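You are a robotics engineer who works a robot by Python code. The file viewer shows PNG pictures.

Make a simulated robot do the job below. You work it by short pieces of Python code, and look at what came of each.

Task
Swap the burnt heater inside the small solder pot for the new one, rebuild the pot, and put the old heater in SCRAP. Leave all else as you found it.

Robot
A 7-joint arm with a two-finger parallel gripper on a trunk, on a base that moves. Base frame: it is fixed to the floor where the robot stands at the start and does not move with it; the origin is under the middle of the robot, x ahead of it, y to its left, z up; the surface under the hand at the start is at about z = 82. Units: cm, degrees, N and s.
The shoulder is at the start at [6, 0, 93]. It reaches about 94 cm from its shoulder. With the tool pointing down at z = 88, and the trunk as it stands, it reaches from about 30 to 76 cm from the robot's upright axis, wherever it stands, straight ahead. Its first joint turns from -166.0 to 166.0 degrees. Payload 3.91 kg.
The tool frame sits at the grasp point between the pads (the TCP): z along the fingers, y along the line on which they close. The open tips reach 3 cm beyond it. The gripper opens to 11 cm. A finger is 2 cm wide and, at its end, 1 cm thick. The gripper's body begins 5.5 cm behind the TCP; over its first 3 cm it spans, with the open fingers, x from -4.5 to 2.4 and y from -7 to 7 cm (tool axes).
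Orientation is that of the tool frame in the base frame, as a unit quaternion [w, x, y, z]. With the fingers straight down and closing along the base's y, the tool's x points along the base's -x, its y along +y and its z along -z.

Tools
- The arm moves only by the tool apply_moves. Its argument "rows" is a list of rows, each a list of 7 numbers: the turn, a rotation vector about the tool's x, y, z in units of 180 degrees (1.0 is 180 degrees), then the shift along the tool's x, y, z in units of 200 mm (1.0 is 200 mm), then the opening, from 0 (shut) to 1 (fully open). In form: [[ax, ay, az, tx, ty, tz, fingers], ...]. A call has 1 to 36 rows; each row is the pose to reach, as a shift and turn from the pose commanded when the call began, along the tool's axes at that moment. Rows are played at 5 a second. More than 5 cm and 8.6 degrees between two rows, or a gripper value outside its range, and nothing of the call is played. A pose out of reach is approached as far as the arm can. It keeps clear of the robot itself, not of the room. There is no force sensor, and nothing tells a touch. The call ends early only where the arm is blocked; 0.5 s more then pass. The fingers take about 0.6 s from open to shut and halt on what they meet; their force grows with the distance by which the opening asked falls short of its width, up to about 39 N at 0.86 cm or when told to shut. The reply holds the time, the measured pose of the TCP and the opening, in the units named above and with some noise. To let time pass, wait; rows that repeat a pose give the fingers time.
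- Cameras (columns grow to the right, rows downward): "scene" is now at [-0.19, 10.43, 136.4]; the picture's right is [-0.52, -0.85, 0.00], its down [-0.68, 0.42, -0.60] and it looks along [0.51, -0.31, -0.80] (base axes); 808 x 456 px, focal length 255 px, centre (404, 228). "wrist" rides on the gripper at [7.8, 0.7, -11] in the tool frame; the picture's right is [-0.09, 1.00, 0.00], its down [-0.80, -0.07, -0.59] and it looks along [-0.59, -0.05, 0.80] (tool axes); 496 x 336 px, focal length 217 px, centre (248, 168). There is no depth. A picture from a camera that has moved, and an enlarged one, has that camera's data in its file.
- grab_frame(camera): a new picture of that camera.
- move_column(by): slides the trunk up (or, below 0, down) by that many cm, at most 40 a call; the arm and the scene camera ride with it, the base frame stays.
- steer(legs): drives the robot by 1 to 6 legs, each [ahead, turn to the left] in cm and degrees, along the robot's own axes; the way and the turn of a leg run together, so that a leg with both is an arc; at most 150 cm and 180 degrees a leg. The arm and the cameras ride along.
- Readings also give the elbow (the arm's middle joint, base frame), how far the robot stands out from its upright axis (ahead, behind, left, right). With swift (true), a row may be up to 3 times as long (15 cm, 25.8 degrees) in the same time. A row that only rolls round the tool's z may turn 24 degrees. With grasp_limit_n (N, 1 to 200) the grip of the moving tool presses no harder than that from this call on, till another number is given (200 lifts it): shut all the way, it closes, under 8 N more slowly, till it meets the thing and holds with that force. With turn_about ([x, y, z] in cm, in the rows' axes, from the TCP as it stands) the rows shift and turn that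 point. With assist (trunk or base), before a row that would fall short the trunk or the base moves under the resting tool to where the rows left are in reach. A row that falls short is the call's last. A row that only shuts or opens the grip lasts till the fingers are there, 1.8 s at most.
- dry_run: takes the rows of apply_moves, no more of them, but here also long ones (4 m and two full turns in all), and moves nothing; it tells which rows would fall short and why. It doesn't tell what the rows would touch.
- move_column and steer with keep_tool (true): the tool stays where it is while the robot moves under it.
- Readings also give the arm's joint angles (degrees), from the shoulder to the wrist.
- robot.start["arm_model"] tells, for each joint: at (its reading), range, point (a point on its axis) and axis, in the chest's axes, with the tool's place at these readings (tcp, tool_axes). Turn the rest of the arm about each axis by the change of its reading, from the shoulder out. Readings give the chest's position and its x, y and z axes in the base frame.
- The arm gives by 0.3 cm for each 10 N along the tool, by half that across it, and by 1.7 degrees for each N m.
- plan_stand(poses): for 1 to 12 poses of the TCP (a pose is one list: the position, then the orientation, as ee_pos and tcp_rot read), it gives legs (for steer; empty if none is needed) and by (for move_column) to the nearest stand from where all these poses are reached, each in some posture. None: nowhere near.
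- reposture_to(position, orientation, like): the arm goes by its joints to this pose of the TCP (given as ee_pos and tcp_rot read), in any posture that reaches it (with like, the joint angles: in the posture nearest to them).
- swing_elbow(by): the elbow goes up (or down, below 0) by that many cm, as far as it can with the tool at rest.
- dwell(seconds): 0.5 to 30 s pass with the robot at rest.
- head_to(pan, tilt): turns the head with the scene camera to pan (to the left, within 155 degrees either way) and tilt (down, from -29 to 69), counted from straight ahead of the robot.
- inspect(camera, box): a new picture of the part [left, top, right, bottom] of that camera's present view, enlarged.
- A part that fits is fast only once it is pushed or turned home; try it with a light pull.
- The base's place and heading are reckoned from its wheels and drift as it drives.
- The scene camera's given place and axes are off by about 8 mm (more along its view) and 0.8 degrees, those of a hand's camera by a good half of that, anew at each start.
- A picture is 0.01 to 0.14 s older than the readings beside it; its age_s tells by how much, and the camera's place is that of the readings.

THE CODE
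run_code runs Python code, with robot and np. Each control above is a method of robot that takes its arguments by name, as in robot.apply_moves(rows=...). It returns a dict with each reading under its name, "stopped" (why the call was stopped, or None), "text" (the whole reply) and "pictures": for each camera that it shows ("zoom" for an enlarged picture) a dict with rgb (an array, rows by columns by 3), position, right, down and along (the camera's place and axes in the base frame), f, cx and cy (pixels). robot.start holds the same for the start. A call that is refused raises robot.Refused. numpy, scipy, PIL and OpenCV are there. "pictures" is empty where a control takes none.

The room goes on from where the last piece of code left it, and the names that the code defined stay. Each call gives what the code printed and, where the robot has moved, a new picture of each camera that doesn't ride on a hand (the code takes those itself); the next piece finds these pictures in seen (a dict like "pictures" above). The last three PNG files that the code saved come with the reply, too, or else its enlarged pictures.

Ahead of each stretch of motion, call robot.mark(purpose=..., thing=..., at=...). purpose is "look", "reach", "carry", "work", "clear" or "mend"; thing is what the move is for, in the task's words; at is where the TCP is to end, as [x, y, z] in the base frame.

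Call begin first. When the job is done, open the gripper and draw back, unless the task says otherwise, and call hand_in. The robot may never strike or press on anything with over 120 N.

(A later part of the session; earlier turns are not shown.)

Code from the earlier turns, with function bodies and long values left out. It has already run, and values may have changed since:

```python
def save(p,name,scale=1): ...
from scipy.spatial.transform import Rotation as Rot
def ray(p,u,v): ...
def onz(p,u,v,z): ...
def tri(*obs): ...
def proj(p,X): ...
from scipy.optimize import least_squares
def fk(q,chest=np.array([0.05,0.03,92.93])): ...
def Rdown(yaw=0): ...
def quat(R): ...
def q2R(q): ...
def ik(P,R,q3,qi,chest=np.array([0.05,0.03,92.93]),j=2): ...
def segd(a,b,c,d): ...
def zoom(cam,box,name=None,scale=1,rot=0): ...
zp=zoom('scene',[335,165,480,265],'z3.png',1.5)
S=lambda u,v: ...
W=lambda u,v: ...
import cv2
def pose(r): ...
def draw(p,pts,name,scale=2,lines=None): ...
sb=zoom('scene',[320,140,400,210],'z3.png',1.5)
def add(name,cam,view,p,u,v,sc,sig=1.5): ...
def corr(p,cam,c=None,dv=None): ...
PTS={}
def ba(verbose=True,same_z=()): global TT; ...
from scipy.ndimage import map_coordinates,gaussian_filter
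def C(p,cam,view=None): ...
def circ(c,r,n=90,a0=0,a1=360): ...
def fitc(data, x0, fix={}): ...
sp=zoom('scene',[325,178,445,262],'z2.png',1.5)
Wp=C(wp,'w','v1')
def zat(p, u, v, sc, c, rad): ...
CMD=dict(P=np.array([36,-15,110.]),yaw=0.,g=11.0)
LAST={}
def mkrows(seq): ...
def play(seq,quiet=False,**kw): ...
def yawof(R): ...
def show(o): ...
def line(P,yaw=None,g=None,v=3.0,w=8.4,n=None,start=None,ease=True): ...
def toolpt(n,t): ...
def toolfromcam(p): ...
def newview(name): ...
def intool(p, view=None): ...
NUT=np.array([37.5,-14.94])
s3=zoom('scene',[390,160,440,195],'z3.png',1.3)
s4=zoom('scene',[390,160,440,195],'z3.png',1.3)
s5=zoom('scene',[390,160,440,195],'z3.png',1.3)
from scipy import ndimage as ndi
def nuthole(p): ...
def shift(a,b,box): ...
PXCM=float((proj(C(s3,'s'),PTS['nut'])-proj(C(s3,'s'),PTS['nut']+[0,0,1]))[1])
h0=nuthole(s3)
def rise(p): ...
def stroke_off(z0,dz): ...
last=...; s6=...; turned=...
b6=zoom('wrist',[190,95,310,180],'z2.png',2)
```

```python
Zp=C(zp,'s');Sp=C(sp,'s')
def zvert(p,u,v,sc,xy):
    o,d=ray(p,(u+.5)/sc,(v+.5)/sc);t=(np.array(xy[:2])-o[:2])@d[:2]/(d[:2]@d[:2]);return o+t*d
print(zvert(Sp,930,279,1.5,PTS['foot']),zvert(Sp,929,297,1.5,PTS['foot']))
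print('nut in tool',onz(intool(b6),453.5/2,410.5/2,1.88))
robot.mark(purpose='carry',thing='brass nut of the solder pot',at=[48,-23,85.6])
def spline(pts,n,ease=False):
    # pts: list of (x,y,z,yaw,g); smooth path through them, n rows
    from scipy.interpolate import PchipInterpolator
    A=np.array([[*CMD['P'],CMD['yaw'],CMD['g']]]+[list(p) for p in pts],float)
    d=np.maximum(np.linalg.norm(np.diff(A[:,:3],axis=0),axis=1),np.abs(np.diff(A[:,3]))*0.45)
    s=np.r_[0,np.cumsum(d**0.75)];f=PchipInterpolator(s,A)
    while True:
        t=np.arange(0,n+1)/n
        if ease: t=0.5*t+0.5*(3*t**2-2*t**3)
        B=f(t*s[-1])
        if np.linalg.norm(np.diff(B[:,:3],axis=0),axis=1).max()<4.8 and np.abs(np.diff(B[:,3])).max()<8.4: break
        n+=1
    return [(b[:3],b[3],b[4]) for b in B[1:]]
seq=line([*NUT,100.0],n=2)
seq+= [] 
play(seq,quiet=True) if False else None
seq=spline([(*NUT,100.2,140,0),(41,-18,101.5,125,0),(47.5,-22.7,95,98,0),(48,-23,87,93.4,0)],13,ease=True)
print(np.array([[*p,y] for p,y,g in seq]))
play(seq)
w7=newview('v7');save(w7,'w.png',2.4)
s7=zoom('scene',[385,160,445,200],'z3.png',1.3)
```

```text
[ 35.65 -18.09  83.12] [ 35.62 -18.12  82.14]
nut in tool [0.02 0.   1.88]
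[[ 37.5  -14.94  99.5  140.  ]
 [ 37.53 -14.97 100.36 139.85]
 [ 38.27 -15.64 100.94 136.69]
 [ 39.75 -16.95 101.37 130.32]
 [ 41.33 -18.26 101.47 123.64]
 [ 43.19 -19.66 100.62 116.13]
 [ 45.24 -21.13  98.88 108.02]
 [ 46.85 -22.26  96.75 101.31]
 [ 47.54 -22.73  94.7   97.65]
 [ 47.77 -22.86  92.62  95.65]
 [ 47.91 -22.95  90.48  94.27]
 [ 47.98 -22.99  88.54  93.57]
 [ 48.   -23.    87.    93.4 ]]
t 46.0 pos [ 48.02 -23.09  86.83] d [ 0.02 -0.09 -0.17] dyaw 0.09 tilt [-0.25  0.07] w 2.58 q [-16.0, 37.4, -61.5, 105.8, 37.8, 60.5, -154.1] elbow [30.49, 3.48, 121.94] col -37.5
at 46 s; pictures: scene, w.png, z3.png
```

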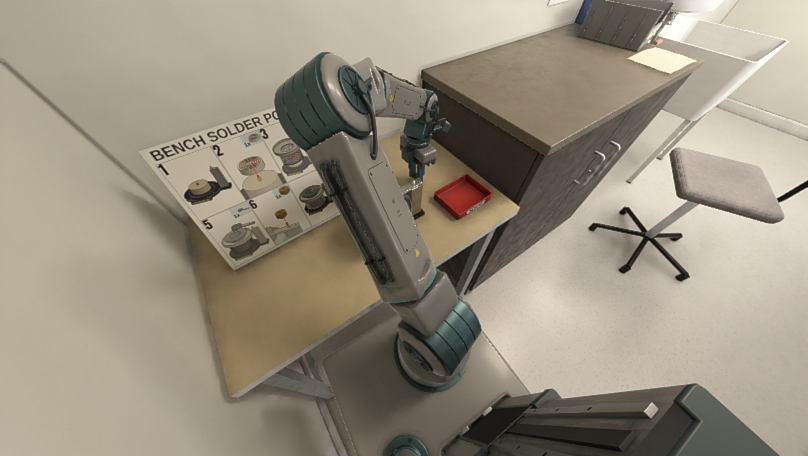

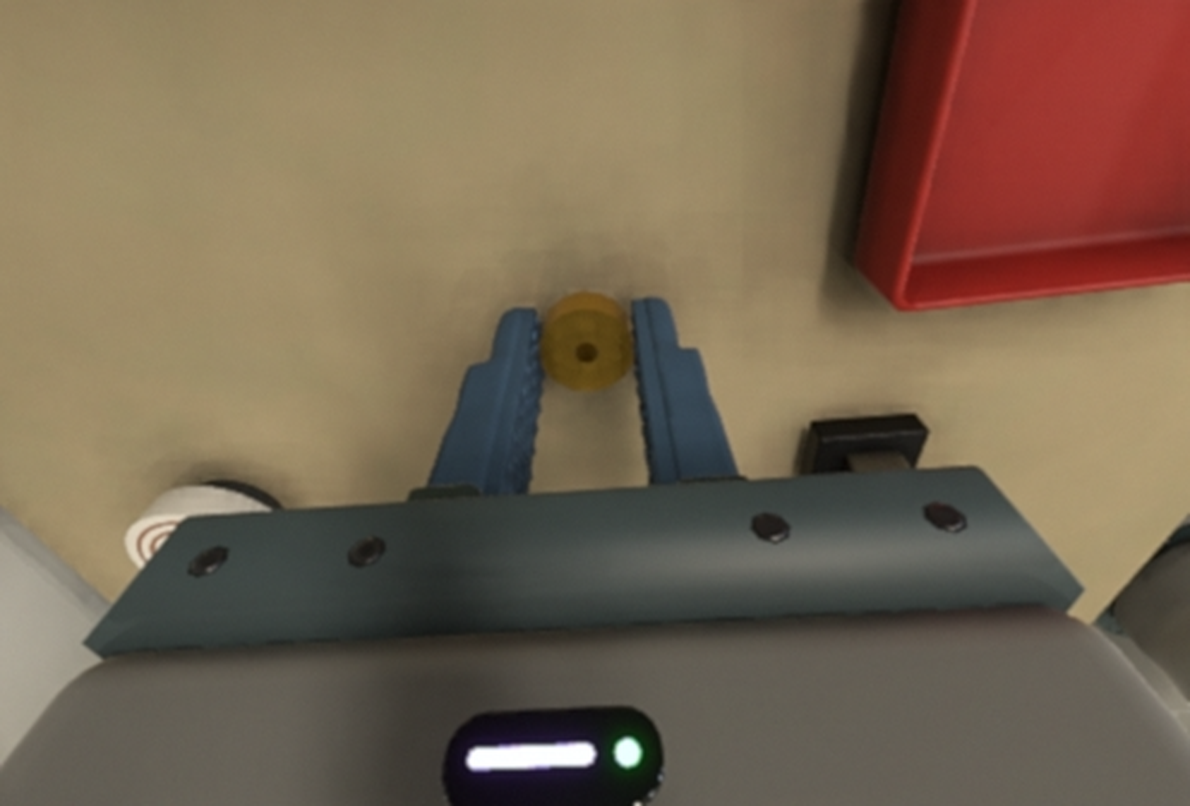

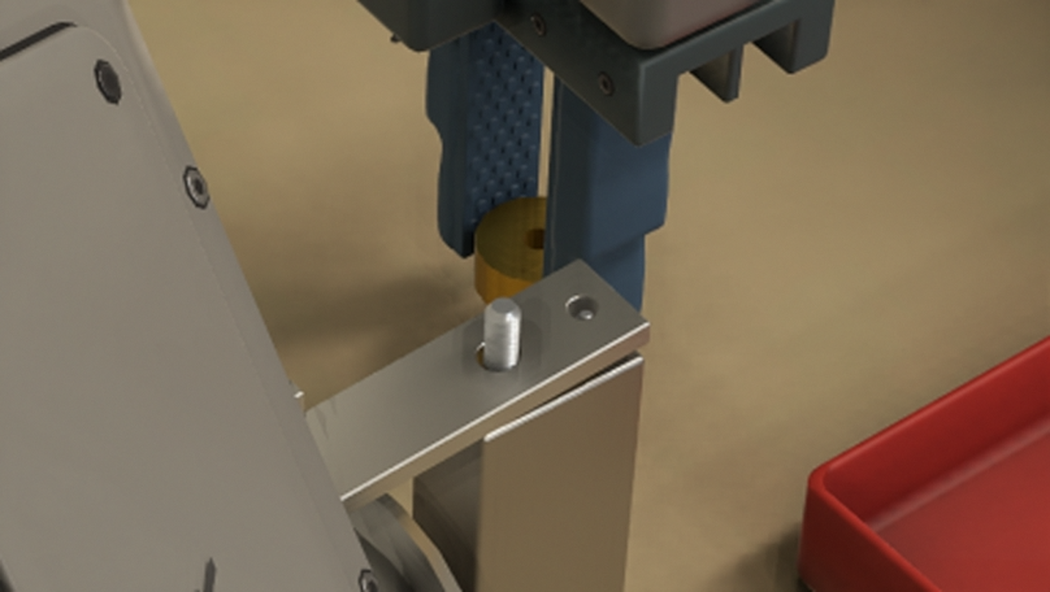

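```python
CMD.update(pitch=0.,roll=0.)
def RR(yaw,pitch=0,roll=0): return Rdown(yaw)@Rot.from_euler('YX',[pitch,roll],degrees=True).as_matrix()
def full(s): return tuple(s)+((CMD['pitch'],CMD['roll']) if len(s)==3 else ())
def mkrows(seq):
    R0=RR(CMD['yaw'],CMD['pitch'],CMD['roll']);rows=[]
    for s in seq:
        P,yaw,g,pi,ro=full(s)
        t=R0.T@(np.array(P,float)-CMD['P'])/20
        if max(abs(pi),abs(ro),abs(CMD['pitch']),abs(CMD['roll']))<1e-9: rv=np.array([0,0,-(yaw-CMD['yaw'])/180])
        else: rv=Rot.from_matrix(R0.T@RR(yaw,pi,ro)).as_rotvec()/np.pi
        rows.append([*map(float,rv),*map(float,t),float(np.clip(g/11.0,0,1))])
    return rows
def play(seq,quiet=False,**kw):
    out=None;seq=[full(s) for s in seq]
    for i in range(0,len(seq),36):
        s=seq[i:i+36]
        out=robot.apply_moves(rows=mkrows(s),**kw)
        e=s[-1];CMD.update(P=np.array(e[0],float),yaw=float(e[1]),g=float(e[2]),pitch=float(e[3]),roll=float(e[4]))
        LAST['r']=out
        if out['stopped']:
            print('STOPPED',out['text']);break
    if not quiet: show(out)
    return out
def show(o):
    P,R=pose(o);e=np.degrees(Rot.from_matrix(RR(CMD['yaw'],CMD['pitch'],CMD['roll']).T@R).as_rotvec())
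    print('t',o['t'],'pos',P,'d',P-CMD['P'],'drot(tool)',e,'w',o['gripper_width'],'q',o['joint angles'],'elbow',o['elbow'],'col',o['trunk travel left (down, up)'][0])
def spline(pts,n,ease=True,start=None):
    # pts: (x,y,z,yaw,g[,pitch,roll])
    from scipy.interpolate import PchipInterpolator
    A=[list(start) if start is not None else [*CMD['P'],CMD['yaw'],CMD['g'],CMD['pitch'],CMD['roll']]]
    for p in pts: A.append(list(p)+A[-1][len(p):])
    A=np.array(A,float)
    d=np.maximum(np.linalg.norm(np.diff(A[:,:3],axis=0),axis=1),np.linalg.norm(np.diff(A[:,[3,5,6]],axis=0),axis=1)*0.45)
    s=np.r_[0,np.cumsum(np.maximum(d,.05)**0.75)];f=PchipInterpolator(s,A)
    while True:
        t=np.arange(0,n+1)/n
        if ease: t=0.6*t+0.4*(3*t**2-2*t**3)
        B=f(t*s[-1])
        if np.linalg.norm(np.diff(B[:,:3],axis=0),axis=1).max()<4.8 and np.linalg.norm(np.diff(B[:,[3,5,6]],axis=0),axis=1).max()<8.3: break
        n+=1
    return [(b[:3],b[3],b[4],b[5],b[6]) for b in B[1:]]
play(line([48,-23,85.6],n=3))
robot.mark(purpose='clear',thing='brass nut of the solder pot',at=[48,-23,90])
play([(CMD['P'],CMD['yaw'],4.2)])
n0=zoom('wrist',[190,95,310,180],'z1.png',2)
NUTP=CMD['P'].copy()
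robot.mark(purpose='reach',thing='blade arm of the solder pot',at=[37.1,-9.7,97.5])
play(spline([(48,-23,91,93.4,4.2),(45,-19,101,93.4,3.5),(37.1,-9.7,102,93.4,2.5)],12))
w8=newview('v8');a8=zoom('wrist',[170,0,330,170],'z2.png',2.4)
s8=zoom('scene',[365,165,445,215],'z3.png',1.5)
```

```text
t 46.8 pos [ 48.19 -23.02  85.64] d [ 0.19 -0.02  0.04] drot(tool) [-0.08 -0.08 -0.16] w 2.58 q [-15.1, 38.2, -60.0, 106.5, 38.8, 58.8, -154.8] elbow [31.2, 3.37, 121.61] col -37.5
t 47.4 pos [ 48.05 -23.03  85.56] d [ 0.05 -0.03 -0.04] drot(tool) [-0.08 -0.08 -0.16] w 4.19 q [-15.2, 38.1, -60.1, 106.8, 38.8, 58.7, -154.9] elbow [30.86, 3.29, 121.98] col -37.5
t 50.5 pos [ 37.01  -9.65 102.  ] d [-0.09  0.05  0.  ] drot(tool) [ 0.32  0.01 -0.  ] w 2.45 q [-84.6, 22.9, -118.9, 118.6, 20.9, 73.7, -135.8] elbow [10.46, 12.81, 128.42] col -37.5
at 51 s; pictures: scene, z1.png, z2.png, z3.png
```

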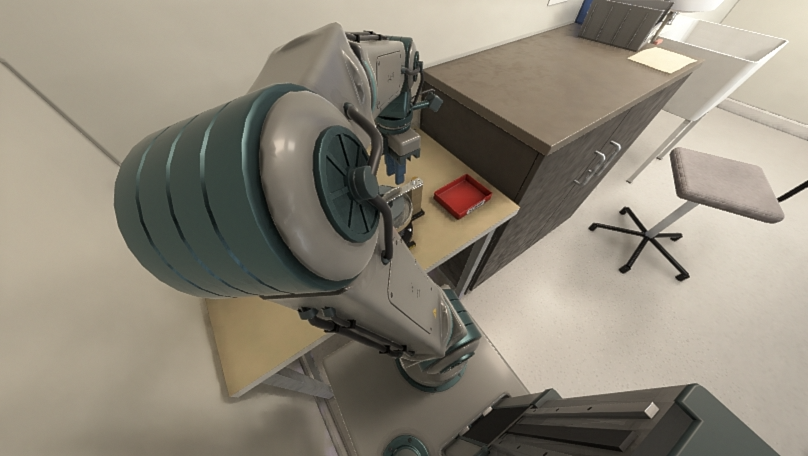

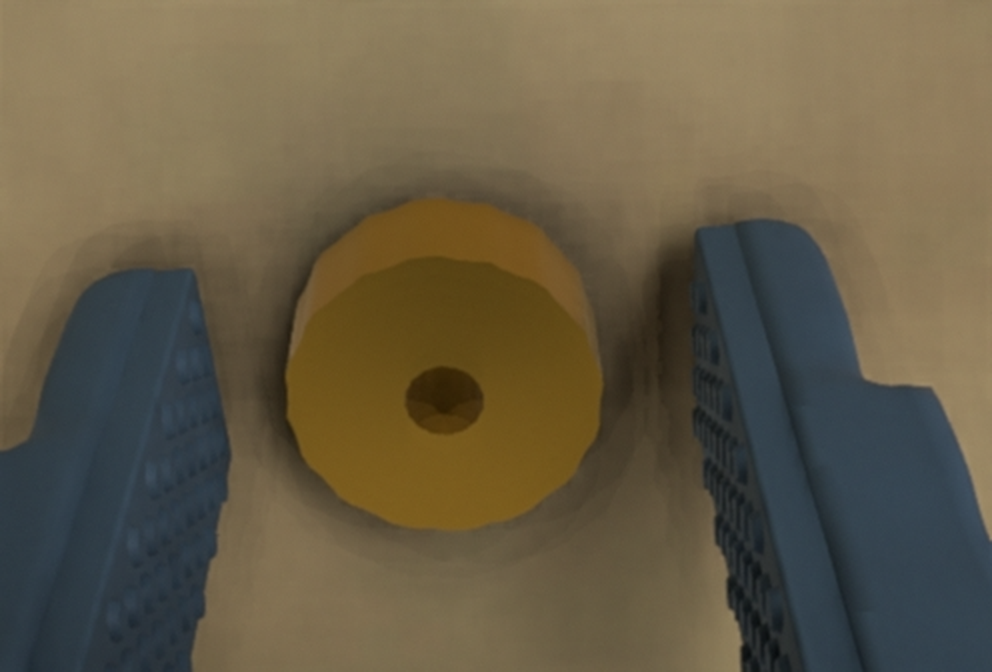

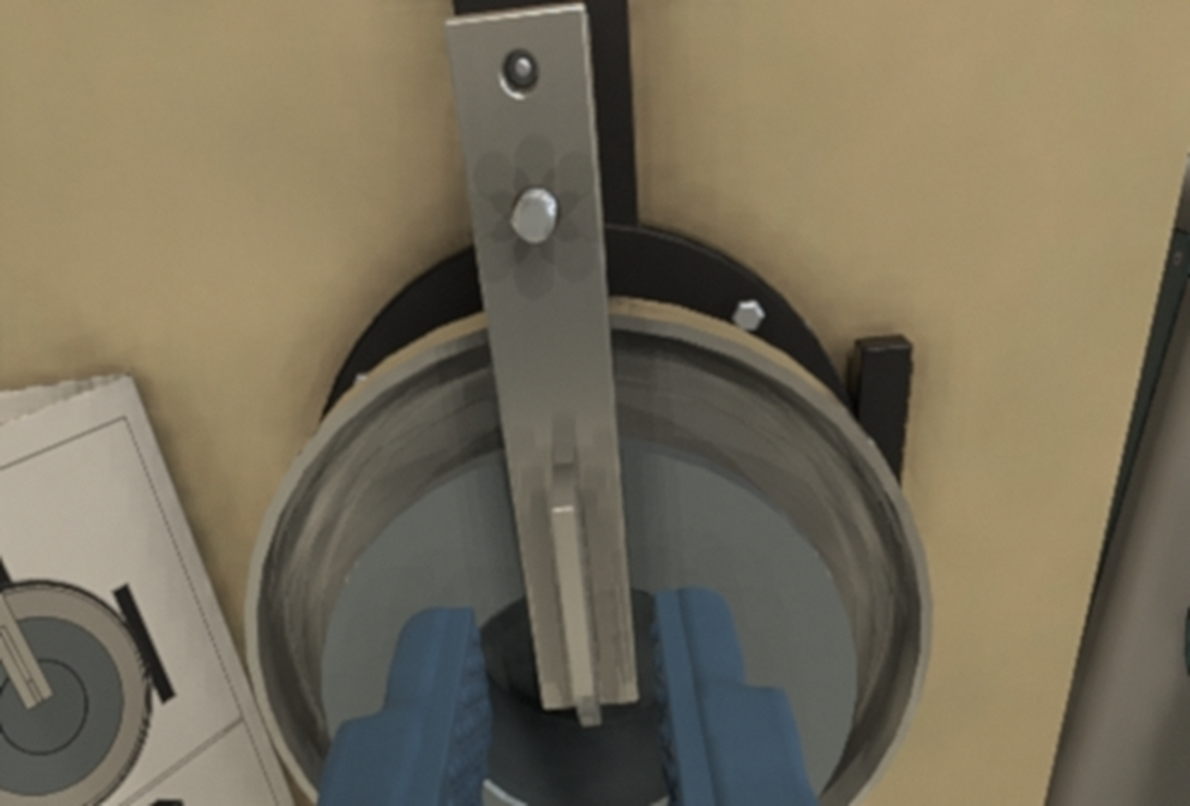

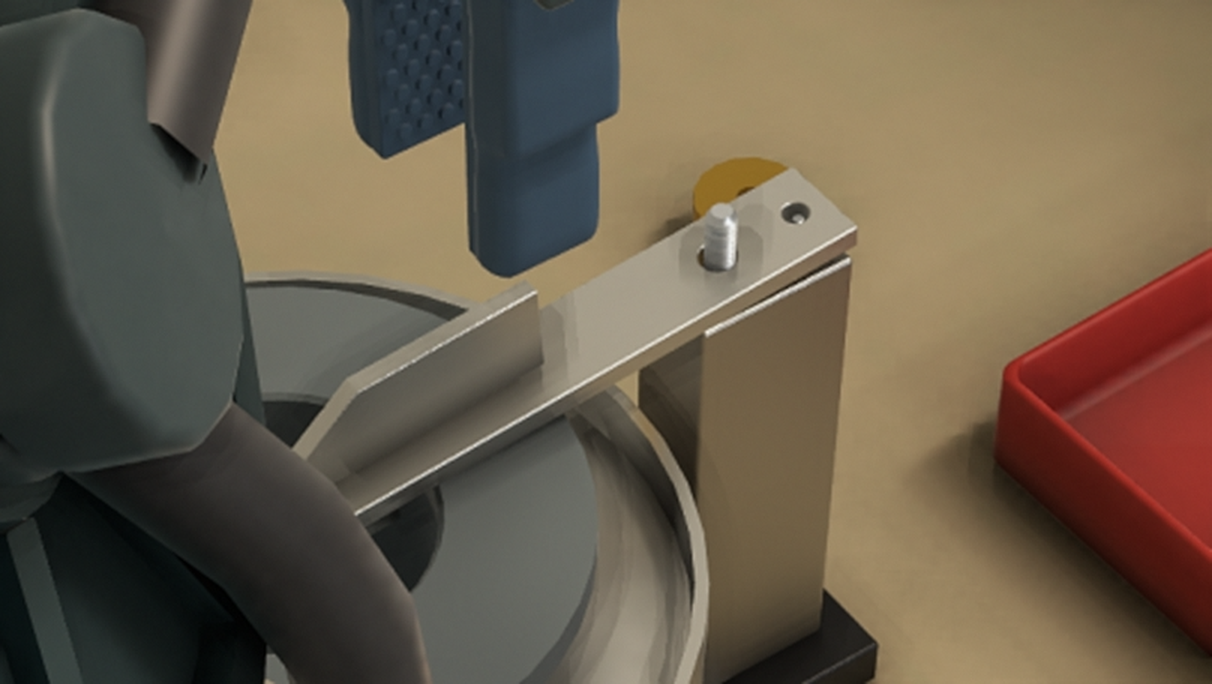

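```python
A8=C(a8,'w');S8=C(s8,'s')
def T2(a,b,sa=2.4,sb=1.5,A=None,B=None): return tri((A,(a[0]+.5)/sa,(a[1]+.5)/sa),(B,(b[0]+.5)/sb,(b[1]+.5)/sb))
for n,a,b in [('stud top',(533,220),(721,209)),('dowel hole',(519,73),(795,213)),('NR',(585,7),(857,227)),('FR',(446,21),(793,168)),('finR',(575,509),(537,290)),('finL',(594,694),(357,391)),('finRfar',(553,510),(526,282))]: print(n,T2(a,b,A=A8,B=S8))
for n,a in [('NR',(585,7)),('FR',(446,21)),('NL',(637,701)),('FL',(542,709))]: print(n,onz(A8,a[0]/2.4,a[1]/2.4,94.45 if n[1]=='R' else 93.8))
print(proj(A8,PTS['bolt2'])*2.4,proj(A8,PTS['shBR'])*2.4)
print('nut parked in tool',onz(intool(n0),444.5/2,400.5/2,1.9))
```

```text
stud top (array([ 37.24, -14.85,  95.7 ]), [0.09, 0.09])
dowel hole (array([ 37.37, -16.57,  94.68]), [0.08, 0.08])
NR (array([ 36.41, -17.28,  94.77]), [0.08, 0.08])
FR (array([ 38.35, -17.18,  94.72]), [0.09, 0.09])
finR (array([ 36.77, -10.73,  96.17]), [0.08, 0.08])
finL (array([36.54, -7.01, 95.85]), [0.08, 0.08])
finRfar (array([ 37.13, -10.7 ,  96.08]), [0.07, 0.07])
NR [ 36.37 -17.36  94.45]
FR [ 38.33 -17.25  94.45]
NL [35.59 -5.67 93.8 ]
FL [37.61 -5.53 93.8 ]
[740.87 315.49] [123.15 378.29]
nut parked in tool [ 0.11 -0.07  1.9 ]
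at 51 s; pictures: none, as the robot has not moved
```

```python
T8=intool(a8)
f1=onz(T2.__defaults__ and T8,564/2.4,510/2.4,102-96.05);f2=onz(T8,583.5/2.4,695/2.4,102-95.75)
print('fin in tool',f1,f2,np.degrees(np.arctan2(f1[1]-f2[1],f1[0]-f2[0])))
b1=onz(T8,516/2.4,14/2.4,102-94.6);b2_=onz(T8,590/2.4,705/2.4,102-93.7);print('bar',b1,b2_,np.degrees(np.arctan2(b1[1]-b2_[1],b1[0]-b2_[0])))
Sb=C(sb,'s')
def onplane(p,u,v,sc,X0,n):
    o,d=ray(p,(u+.5)/sc,(v+.5)/sc);n=np.array(n,float);return o+d*((np.array(X0)-o)@n)/(d@n)
for uv in [(823,637),(817,600),(880,606),(838,609),(838,620)]: print(uv,onplane(Sb,*uv,1.5,[36.7,-5.6,94],[1,0.06,0]))
```

```text
fin in tool [ 1.16 -0.01  5.95] [-2.58 -0.01  6.25] -0.04180689956643545
bar [ 7.73 -0.06  7.4 ] [-4.06  0.01  8.3 ] -0.3285895708138602
(823, 637) [36.7  -5.56 92.49]
(817, 600) [36.69 -5.49 93.89]
(880, 606) [36.8  -7.24 92.57]
(838, 609) [36.73 -6.05 93.21]
(838, 620) [36.73 -6.02 92.83]
at 51 s; pictures: none, as the robot has not moved
```

```python
play(line([37.1,-9.7,97.45],g=1.8,n=4),quiet=True)
play([(CMD['P'],CMD['yaw'],0)])
g9=zoom('wrist',[170,0,330,170])
robot.mark(purpose='carry',thing='blade arm of the solder pot',at=[55,-24,87.1])
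play(spline([(37.1,-9.7,99.3,93.4,0),(37.1,-9.7,102.5,93.4,0)],6))
a9=zoom('wrist',[170,0,330,170],'z2.png',2.4)
s9=zoom('scene',[365,150,445,200],'z3.png',1.5)
```

```text
t 52.5 pos [37.06 -9.76 97.52] d [-0.04 -0.06  0.07] drot(tool) [ 0.24  0.09 -0.  ] w 0.34 q [-81.9, 20.6, -113.2, 124.1, 20.8, 65.6, -135.0] elbow [10.83, 11.54, 129.05] col -37.5
t 54.1 pos [ 37.09  -9.72 102.63] d [-0.01 -0.02  0.13] drot(tool) [ 0.24  0.09 -0.  ] w 0.34 q [-84.8, 23.0, -119.6, 117.7, 20.6, 74.8, -135.7] elbow [10.44, 12.6, 128.9] col -37.5
at 54 s; pictures: scene, z2.png, z3.png
```

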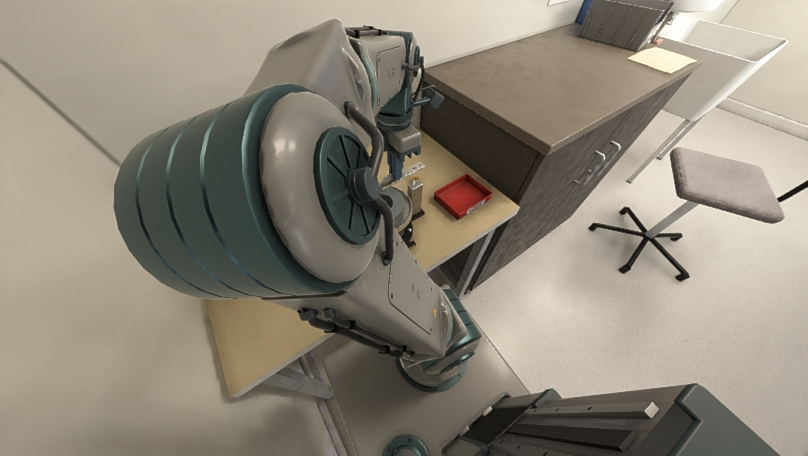

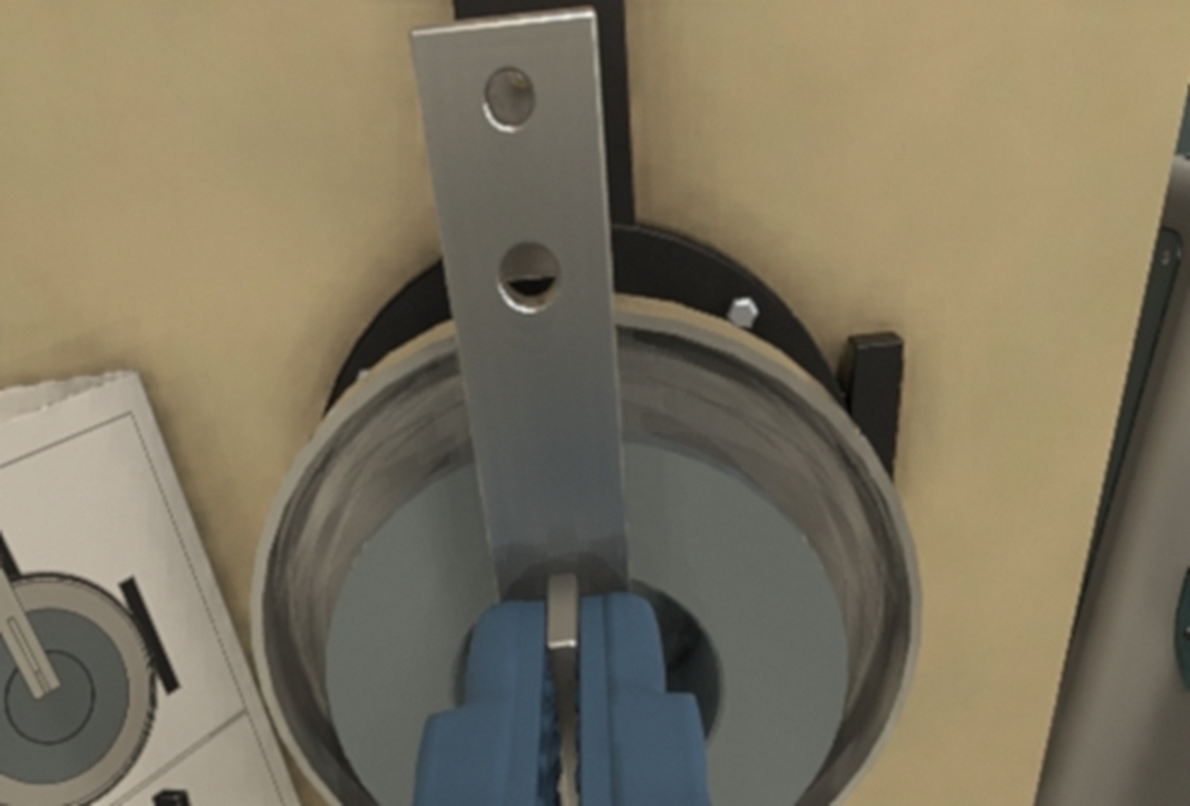

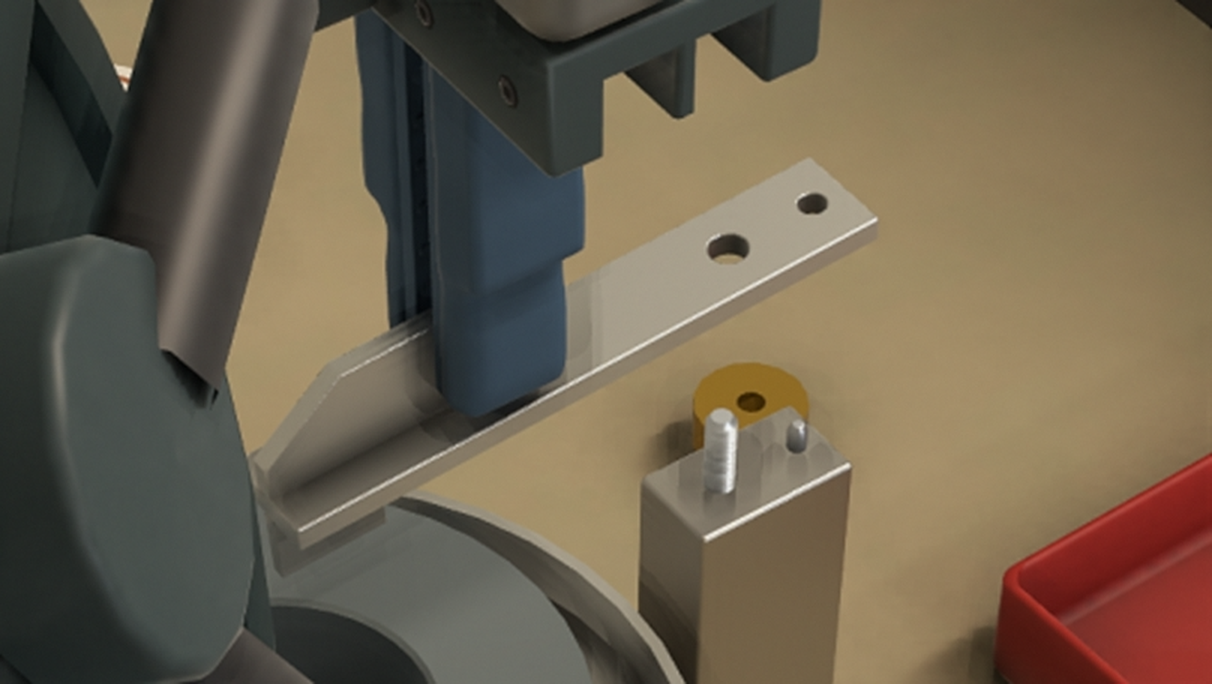

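```python
A9=C(a9,'w');S9=C(s9,'s');Pt,Rt=toolfromcam(a9);print(Pt)
BL={}
for n,a,b in [('hole',(529,276),(728,247)),('dhole',(509,98),(812,203)),('NR',(596,11),(877,218)),('FR',(411,33),(808,157))]:
    X,e=T2(a,b,A=A9,B=S9);BL[n]=X;print(n,X,e,Rt.T@(X-Pt))
nrm=np.array([np.cos(np.radians(3.4)),np.sin(np.radians(3.4)),0])
for n,uv,off in [('NLtop',(300,533),0),('NLbot',(301,547),0),('NRbot',(877,235),0),('NRtop',(877,218),0),('tabF',(281,577),.85),('tabR',(386,521),.85)]:
    X=onplane(S9,*uv,1.5,BL['NR']+nrm*off,nrm);BL[n]=X;print(n,X,Rt.T@(X-Pt))
d=BL['NRtop']-BL['NLtop'];print('tilt',np.degrees(np.arcsin(d[2]/np.linalg.norm(d))),np.linalg.norm(d))
d=BL['NRbot']-BL['tabR'];d-=nrm*(d@nrm);tl=np.degrees(np.arcsin(d[2]/np.linalg.norm(d)));print('needed pitch',tl)
for n in('NRbot','tabR','tabF'): print(n,(RR(93.4,-tl)@(Rt.T@(BL[n]-Pt))))
for n,uv in [('post near-left',(706,540)),('post near-right',(851,465)),('post far-left',(643,480))]: print(n,onz(S9,uv[0]/1.5,uv[1]/1.5,93.89))
print('stud top',zvert(S9,721,416,1.5,PTS['nut']),'dowel top',zvert(S9,797,423,1.5,PTS['dowel']))
```

```text
[ 36.9   -9.73 102.71]
hole [ 37.26 -14.82  99.52] [0.07, 0.07] [ 5.1  -0.06  3.19]
dhole [ 37.38 -16.6   99.63] [0.07, 0.07] [ 6.89 -0.06  3.09]
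NR [ 36.42 -17.32  99.69] [0.09, 0.09] [7.54 0.93 3.03]
FR [ 38.38 -17.19  99.66] [0.08, 0.08] [ 7.54 -1.03  3.06]
NLtop [35.72 -5.59 98.84] [-4.2   0.93  3.86]
NLbot [35.72 -5.59 98.53] [-4.21  0.93  4.18]
NRbot [ 36.41 -17.23  99.36] [7.46 0.93 3.35]
NRtop [ 36.41 -17.2   99.75] [7.43 0.93 2.97]
tabF [36.57 -5.57 97.1 ] [-4.17  0.08  5.6 ]
tabR [36.7  -7.65 97.23] [-2.09  0.08  5.48]
tilt 4.466309600035792 11.663104537049065
needed pitch 12.610126576662356
NRbot [-0.54 -6.59 -4.9 ]
tabR [-0.27  3.23 -4.89]
tabF [-0.4   5.28 -4.56]
post near-left [ 36.31 -13.89  93.89]
post near-right [ 36.56 -17.21  93.89]
post far-left [ 38.2  -13.73  93.89]
stud top [ 37.46 -14.89  95.48] dowel top [ 37.57 -16.67  94.36]
at 54 s; pictures: none, as the robot has not moved
```

```python
seq=spline([(45,-15.5,102.5,93.4,0,-4),(54,-22.3,96,93.4,0,-11.5),(55,-23,88.2,93.4,0,-12.6)],12)
seq+=[(np.array([55,-23,z]),93.4,0,-12.6,0) for z in (87.5,87.15,87.0)]
print(robot.dry_run(rows=mkrows(seq))['text'])
play(seq)
a10=zoom('wrist',[170,0,330,170],'z1.png',2)
robot.mark(purpose='clear',thing='blade arm of the solder pot',at=[55,-24,93])
play([(CMD['P'],CMD['yaw'],2.0)])
a11=zoom('wrist',[170,0,330,170],'z2.png',2)
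BLP=dict(P=CMD['P'].copy(),pitch=-12.6)
```

```text
every row is in reach
t 57.4 pos [ 55.1  -22.87  87.04] d [0.1  0.13 0.04] drot(tool) [ 0.2   0.27 -0.04] w 0.34 q [-4.5, 45.6, -53.9, 87.4, 45.3, 77.8, -152.0] elbow [34.83, -0.72, 117.84] col -37.5
t 58.0 pos [ 55.12 -22.87  87.03] d [0.12 0.13 0.03] drot(tool) [-0.11  0.09  0.07] w 2.04 q [-4.3, 45.9, -53.8, 86.9, 45.1, 78.3, -151.8] elbow [35.07, -0.71, 117.59] col -37.5
at 58 s; pictures: scene, z1.png, z2.png
```

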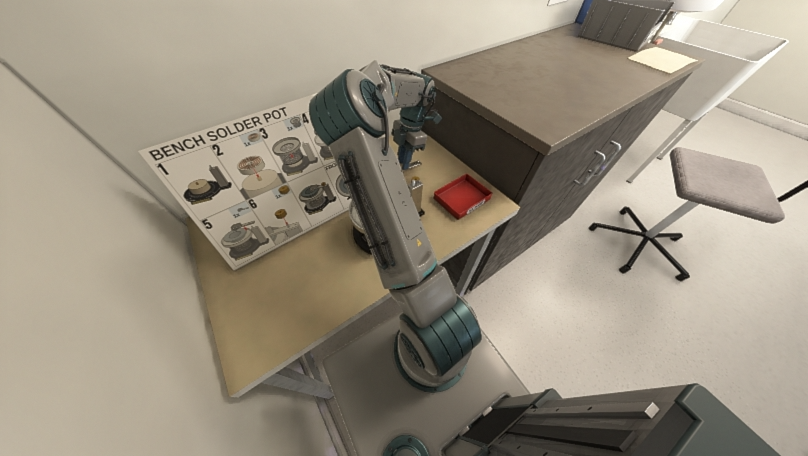

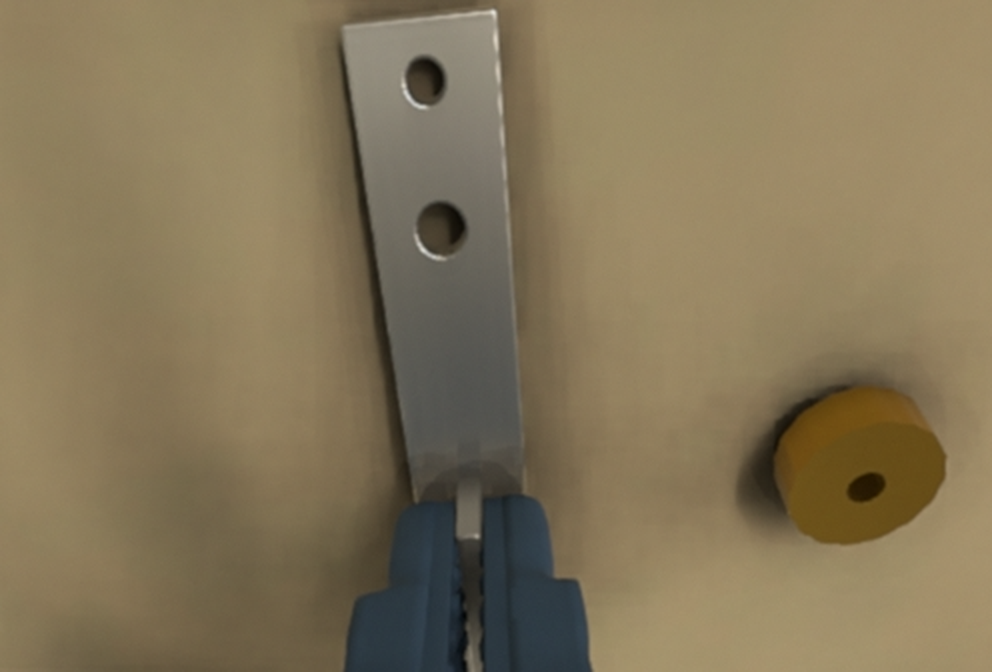

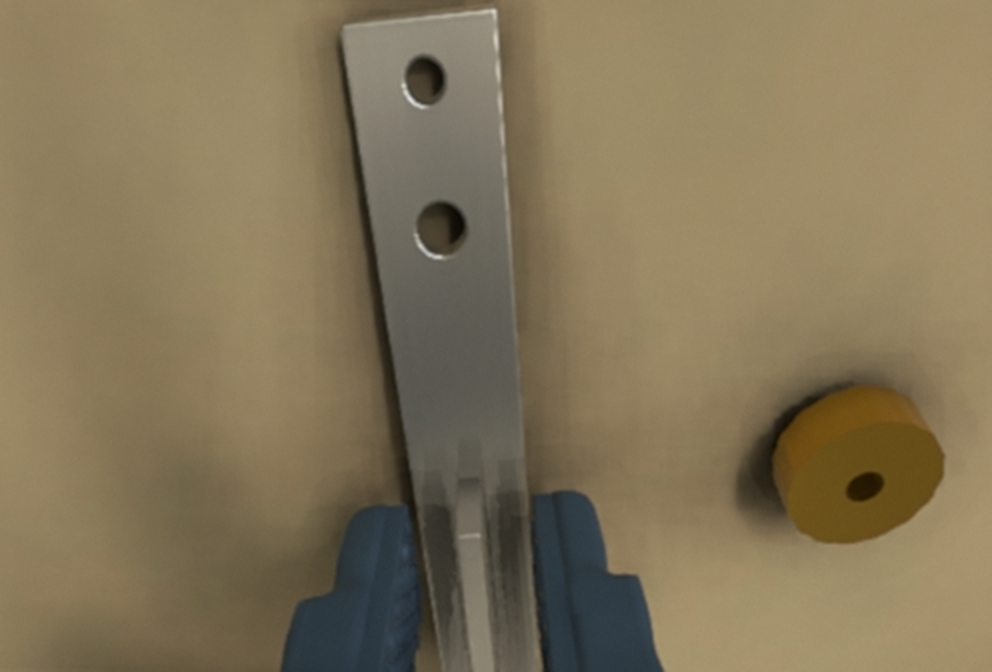

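```python
play(spline([(55,-23.7,90.2,93.4,2.0,-12.6),(53,-21,99,93.4,1.5,-4),(49,-17,104,93.4,1.2,0)],9))
w12=newview('v12');save(w12,'w.png',2.4)
POT=np.array([36.88,-5.33])
qa=np.array(LAST['r']['joint angles'])
qb,e=ik(np.array([*POT,103.]),Rdown(90),-45,np.array([-35,-7,-45,115,-5,70,-100.]),j=2);print(qb,e)
for s in np.linspace(0,1,6): p,R,pts=fk(qa+(qb-qa)*s);print(p,R[:,2],pts[3])
```

```text
t 60.5 pos [ 49.18 -17.02 103.9 ] d [ 0.18 -0.02 -0.1 ] drot(tool) [ 0.08 -0.08  0.24] w 1.22 q [-31.9, 25.7, -73.3, 92.4, 25.0, 80.7, -137.1] elbow [22.66, 6.36, 127.01] col -37.5
[-45.23 -16.   -45.   118.81 -11.76  73.   -85.16] 3.552713678800501e-14
[ 49.15 -17.03 103.91] [ 0.  0. -1.] [ 22.78   6.17 126.7 ]
[ 46.61 -14.4  103.42] [-0.03  0.05 -1.  ] [ 18.5    4.35 128.77]
[ 44.1  -11.76 103.07] [-0.06  0.07 -1.  ] [ 14.21   2.03 130.18]
[ 41.6   -9.3  102.89] [-0.07  0.06 -1.  ] [ 10.02  -0.76 130.91]
[ 39.18  -7.13 102.88] [-0.05  0.04 -1.  ] [  6.05  -3.95 130.91]
[ 36.88  -5.33 103.  ] [-0.  0. -1.] [  2.38  -7.47 130.2 ]
at 60 s; pictures: scene, w.png
```

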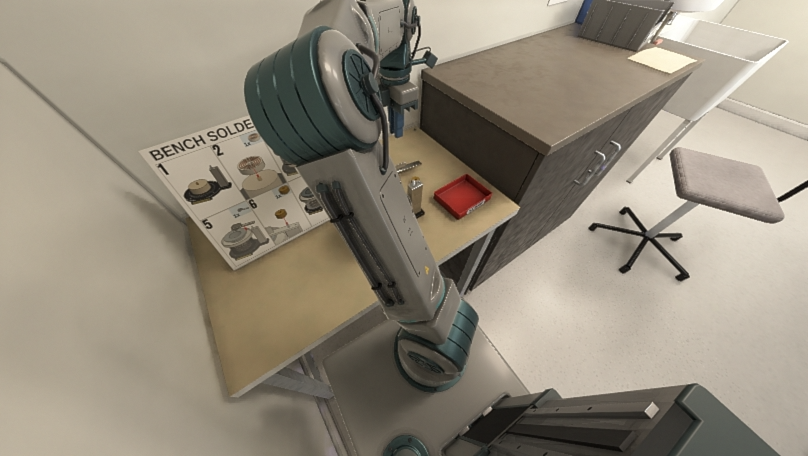

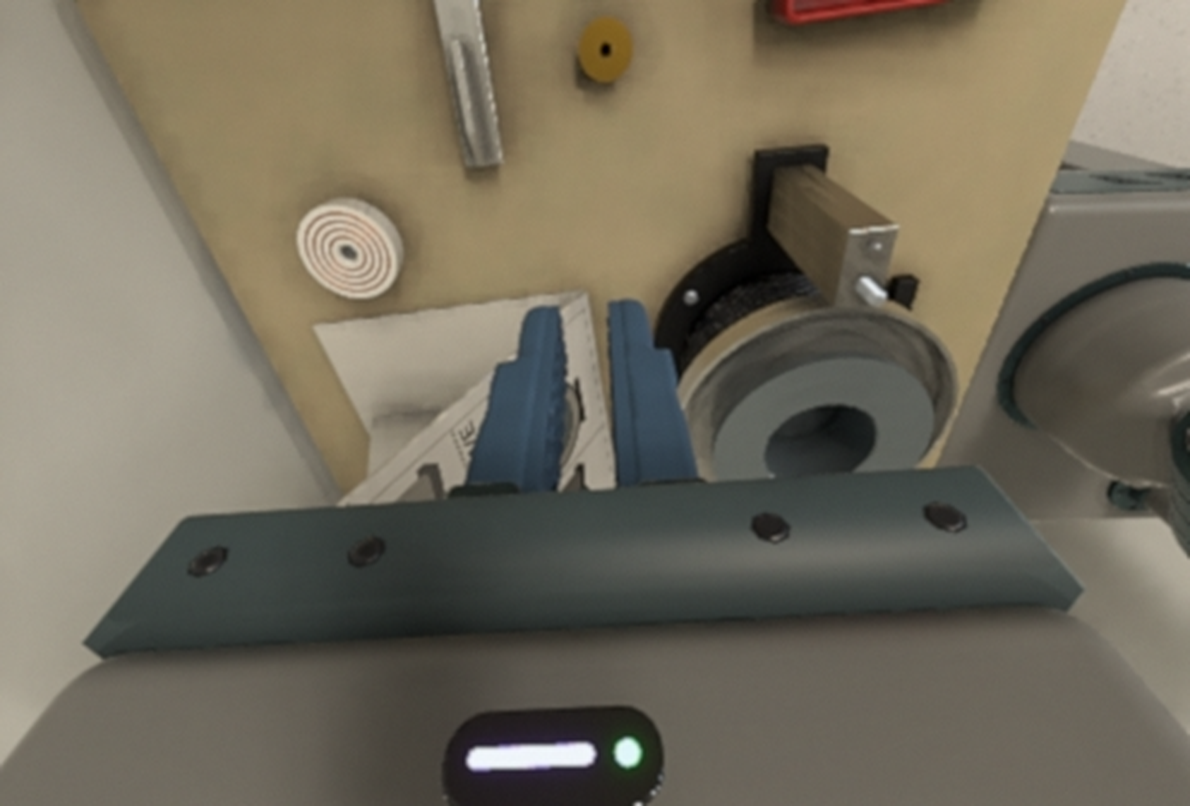

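```python
h12=zoom('wrist',[105,60,265,170],'z1.png',2.4)
p12=zoom('wrist',[280,50,420,150],'z2.png',2.4)
def repost(P,yaw,q,pitch=0):
    o=robot.reposture_to(position=[float(x) for x in P],orientation=quat(RR(yaw,pitch)),like=[float(x) for x in q])
    CMD.update(P=np.array(P,float),yaw=float(yaw),pitch=float(pitch),roll=0.);LAST['r']=o;show(o)
    if o['stopped']: print(o['text'])
robot.mark(purpose='reach',thing='cup of the solder pot',at=[*POT,94.2])
qb,e=ik(np.array([*POT,102.]),Rdown(90),-40,qb,j=2)
repost([*POT,102.],90,qb)
w13=newview('v13');c13=zoom('wrist',[130,0,370,200],'z3.png',2.4)
```

```text
t 62.7 pos [ 36.91  -5.27 101.87] d [ 0.03  0.06 -0.13] drot(tool) [ 0.08 -0.24 -0.  ] w 1.22 q [-37.0, -13.6, -39.7, 120.3, -8.9, 70.5, -88.8] elbow [2.57, -5.51, 130.74] col -37.5
at 63 s; pictures: scene, z1.png, z2.png, z3.png
```

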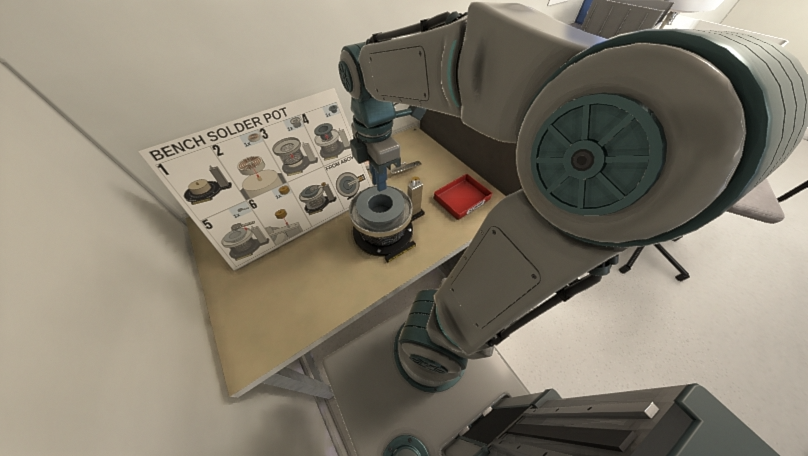

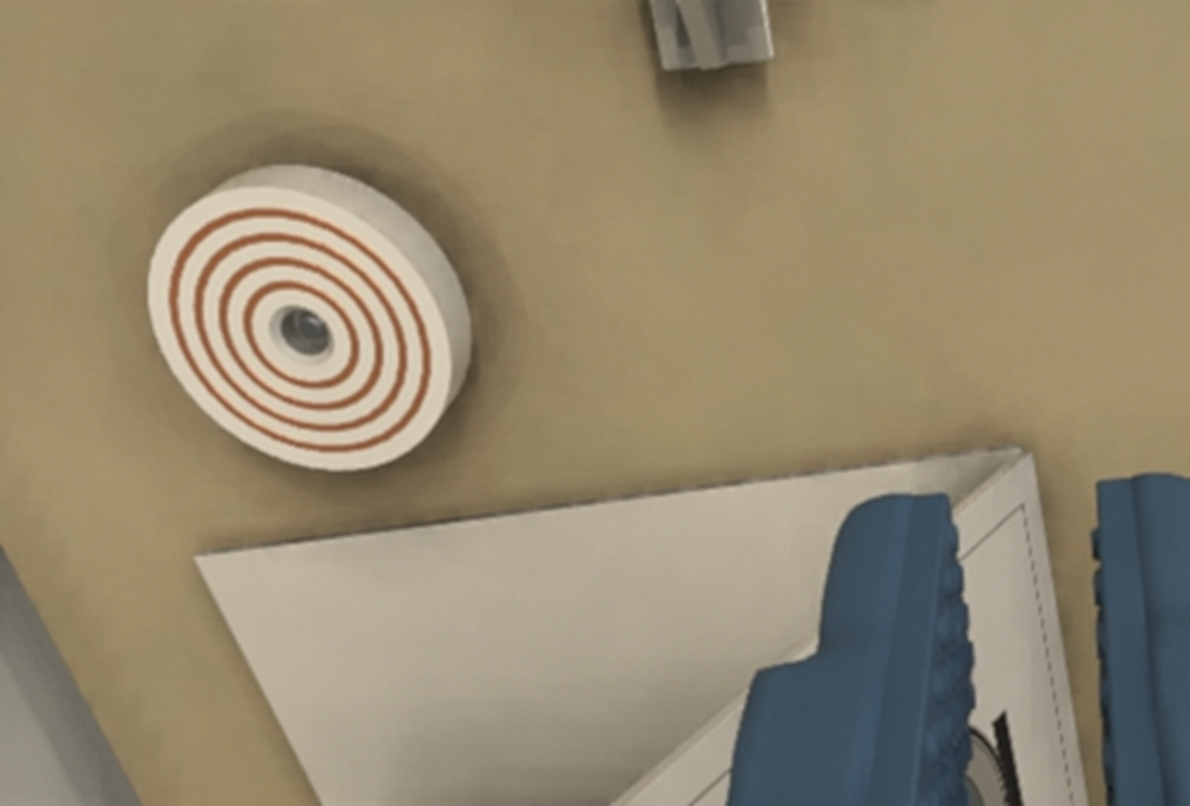

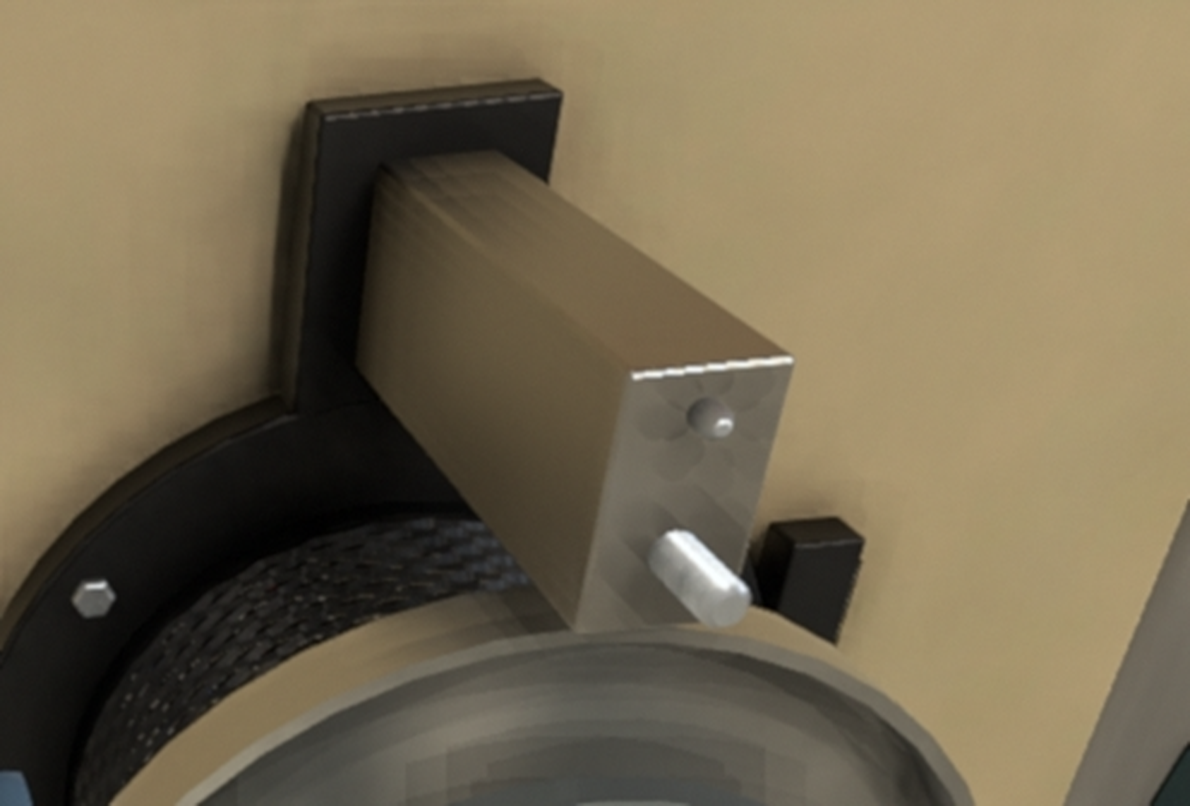

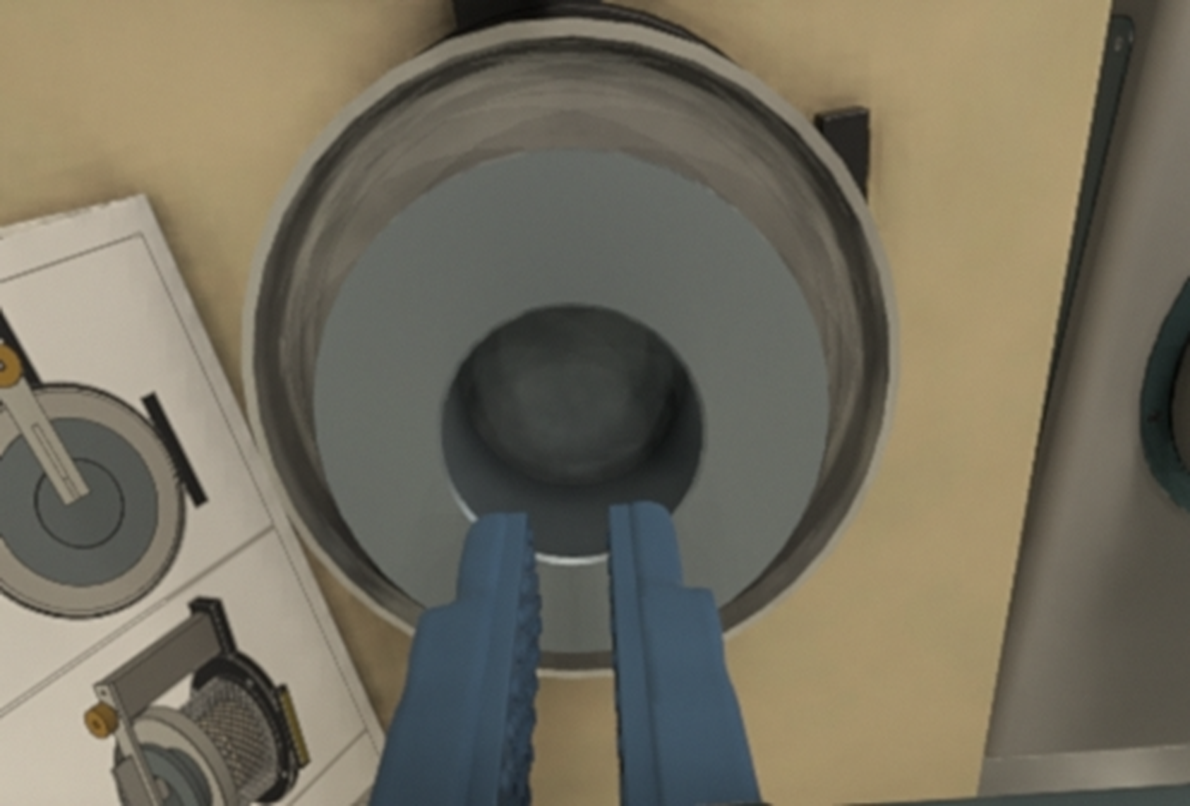

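```python
def edges(p,c,r,band=0.25,n=120,sign=0,angs=None,sm=1.0):
    # edge points of a horizontal circle (in p's frame) found along the radius
    g=gaussian_filter(p['rgb'].astype(float),(sm,sm,0));out=[]
    H,Wd=g.shape[:2]
    for a in (np.radians(angs) if angs is not None else np.linspace(0,2*np.pi,n,endpoint=False)):
        rs=r+np.linspace(-band,band,61);X=np.c_[c[0]+rs*np.cos(a),c[1]+rs*np.sin(a),np.full(61,c[2])]
        uv=proj(p,X)
        if uv.min()<2 or uv[:,0].max()>Wd-2 or uv[:,1].max()>H-2: continue
        pr=np.stack([map_coordinates(g[...,k],[uv[:,1]-.5,uv[:,0]-.5],order=1) for k in range(3)],1)
        d=np.gradient(pr,axis=0);m=np.linalg.norm(d,axis=1) if sign==0 else sign*d.sum(1)
        m=ndi.gaussian_filter1d(m,1.5);i=m.argmax()
        if 1<i<59 and m[i]>0: out.append(uv[i])
    return np.array(out)
def fitcirc(ps,c,r,fix={},band=0.25,sign=0,angs=None,it=2):
    x=np.array([*c,r],float)
    for k in range(it):
        E=[edges(p,x[:3],x[3],band if k==0 else band*0.6,sign=sign,angs=angs) for p in ps]
        def f(x):
            res=[]
            for p,e in zip(ps,E):
                d=p['along']+np.outer((e[:,0]-p['cx'])/p['f'],p['right'])+np.outer((e[:,1]-p['cy'])/p['f'],p['down'])
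                X=p['position']+d*((x[2]-p['position'][2])/d[:,2])[:,None]
                res.append(np.hypot(X[:,0]-x[0],X[:,1]-x[1])-x[3])
            return np.r_[np.concatenate(res),[(x[i]-v)*100 for i,v in fix.items()]]
        for i,v in fix.items(): x[i]=v
        s=least_squares(f,x,loss='cauchy',f_scale=.03);x=s.x
    return x,(np.abs(s.fun)<.04).mean().round(2),len(s.fun)
s13=zoom('scene',[335,170,435,250],'z2.png',1.5)
C13=C(c13,'w');S13=C(s13,'s');T13=intool(c13)
print('bore',fitcirc([C13,S13,Wp],[*POT,93.4],2.9))
print('flange',fitcirc([C13,S13,Wp],[*POT,93.4],5.75))
print('rim',fitcirc([C13,S13,Wp],[*POT,91.9],7.72,band=.18))
print('bore tool',fitcirc([T13],[0,0,8.6],2.9,{2:8.6}))
print('flange tool',fitcirc([T13],[0,0,8.6],5.75,{2:8.6}))
print('rim tool',fitcirc([T13],[0,0,10.1],7.72,{2:10.1},band=.18))
print('bore bottom',zvert(C13,572,485,2.4,POT+[0,2.85]))
print(toolfromcam(c13)[0])
draw(C13,[],'z1.png',2.4,[circ([*POT,93.4],2.9),circ([*POT,93.4],5.75),circ([*POT,91.9],7.72)])
```

```text
bore (array([36.97, -5.27, 93.13,  3.  ]), np.float64(0.71), 285)
flange (array([36.98, -5.25, 93.25,  5.79]), np.float64(0.74), 269)
rim (array([36.79, -5.29, 91.99,  7.6 ]), np.float64(0.61), 279)
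bore tool (array([-0.06, -0.06,  8.6 ,  2.96]), np.float64(0.87), 119)
flange tool (array([-0.12, -0.08,  8.6 ,  5.77]), np.float64(0.91), 110)
rim tool (array([ 0.01,  0.  , 10.1 ,  7.62]), np.float64(0.71), 85)
bore bottom [36.95 -2.49 89.52]
[ 36.59  -5.37 101.98]
at 63 s; pictures: z2.png, z1.png
```

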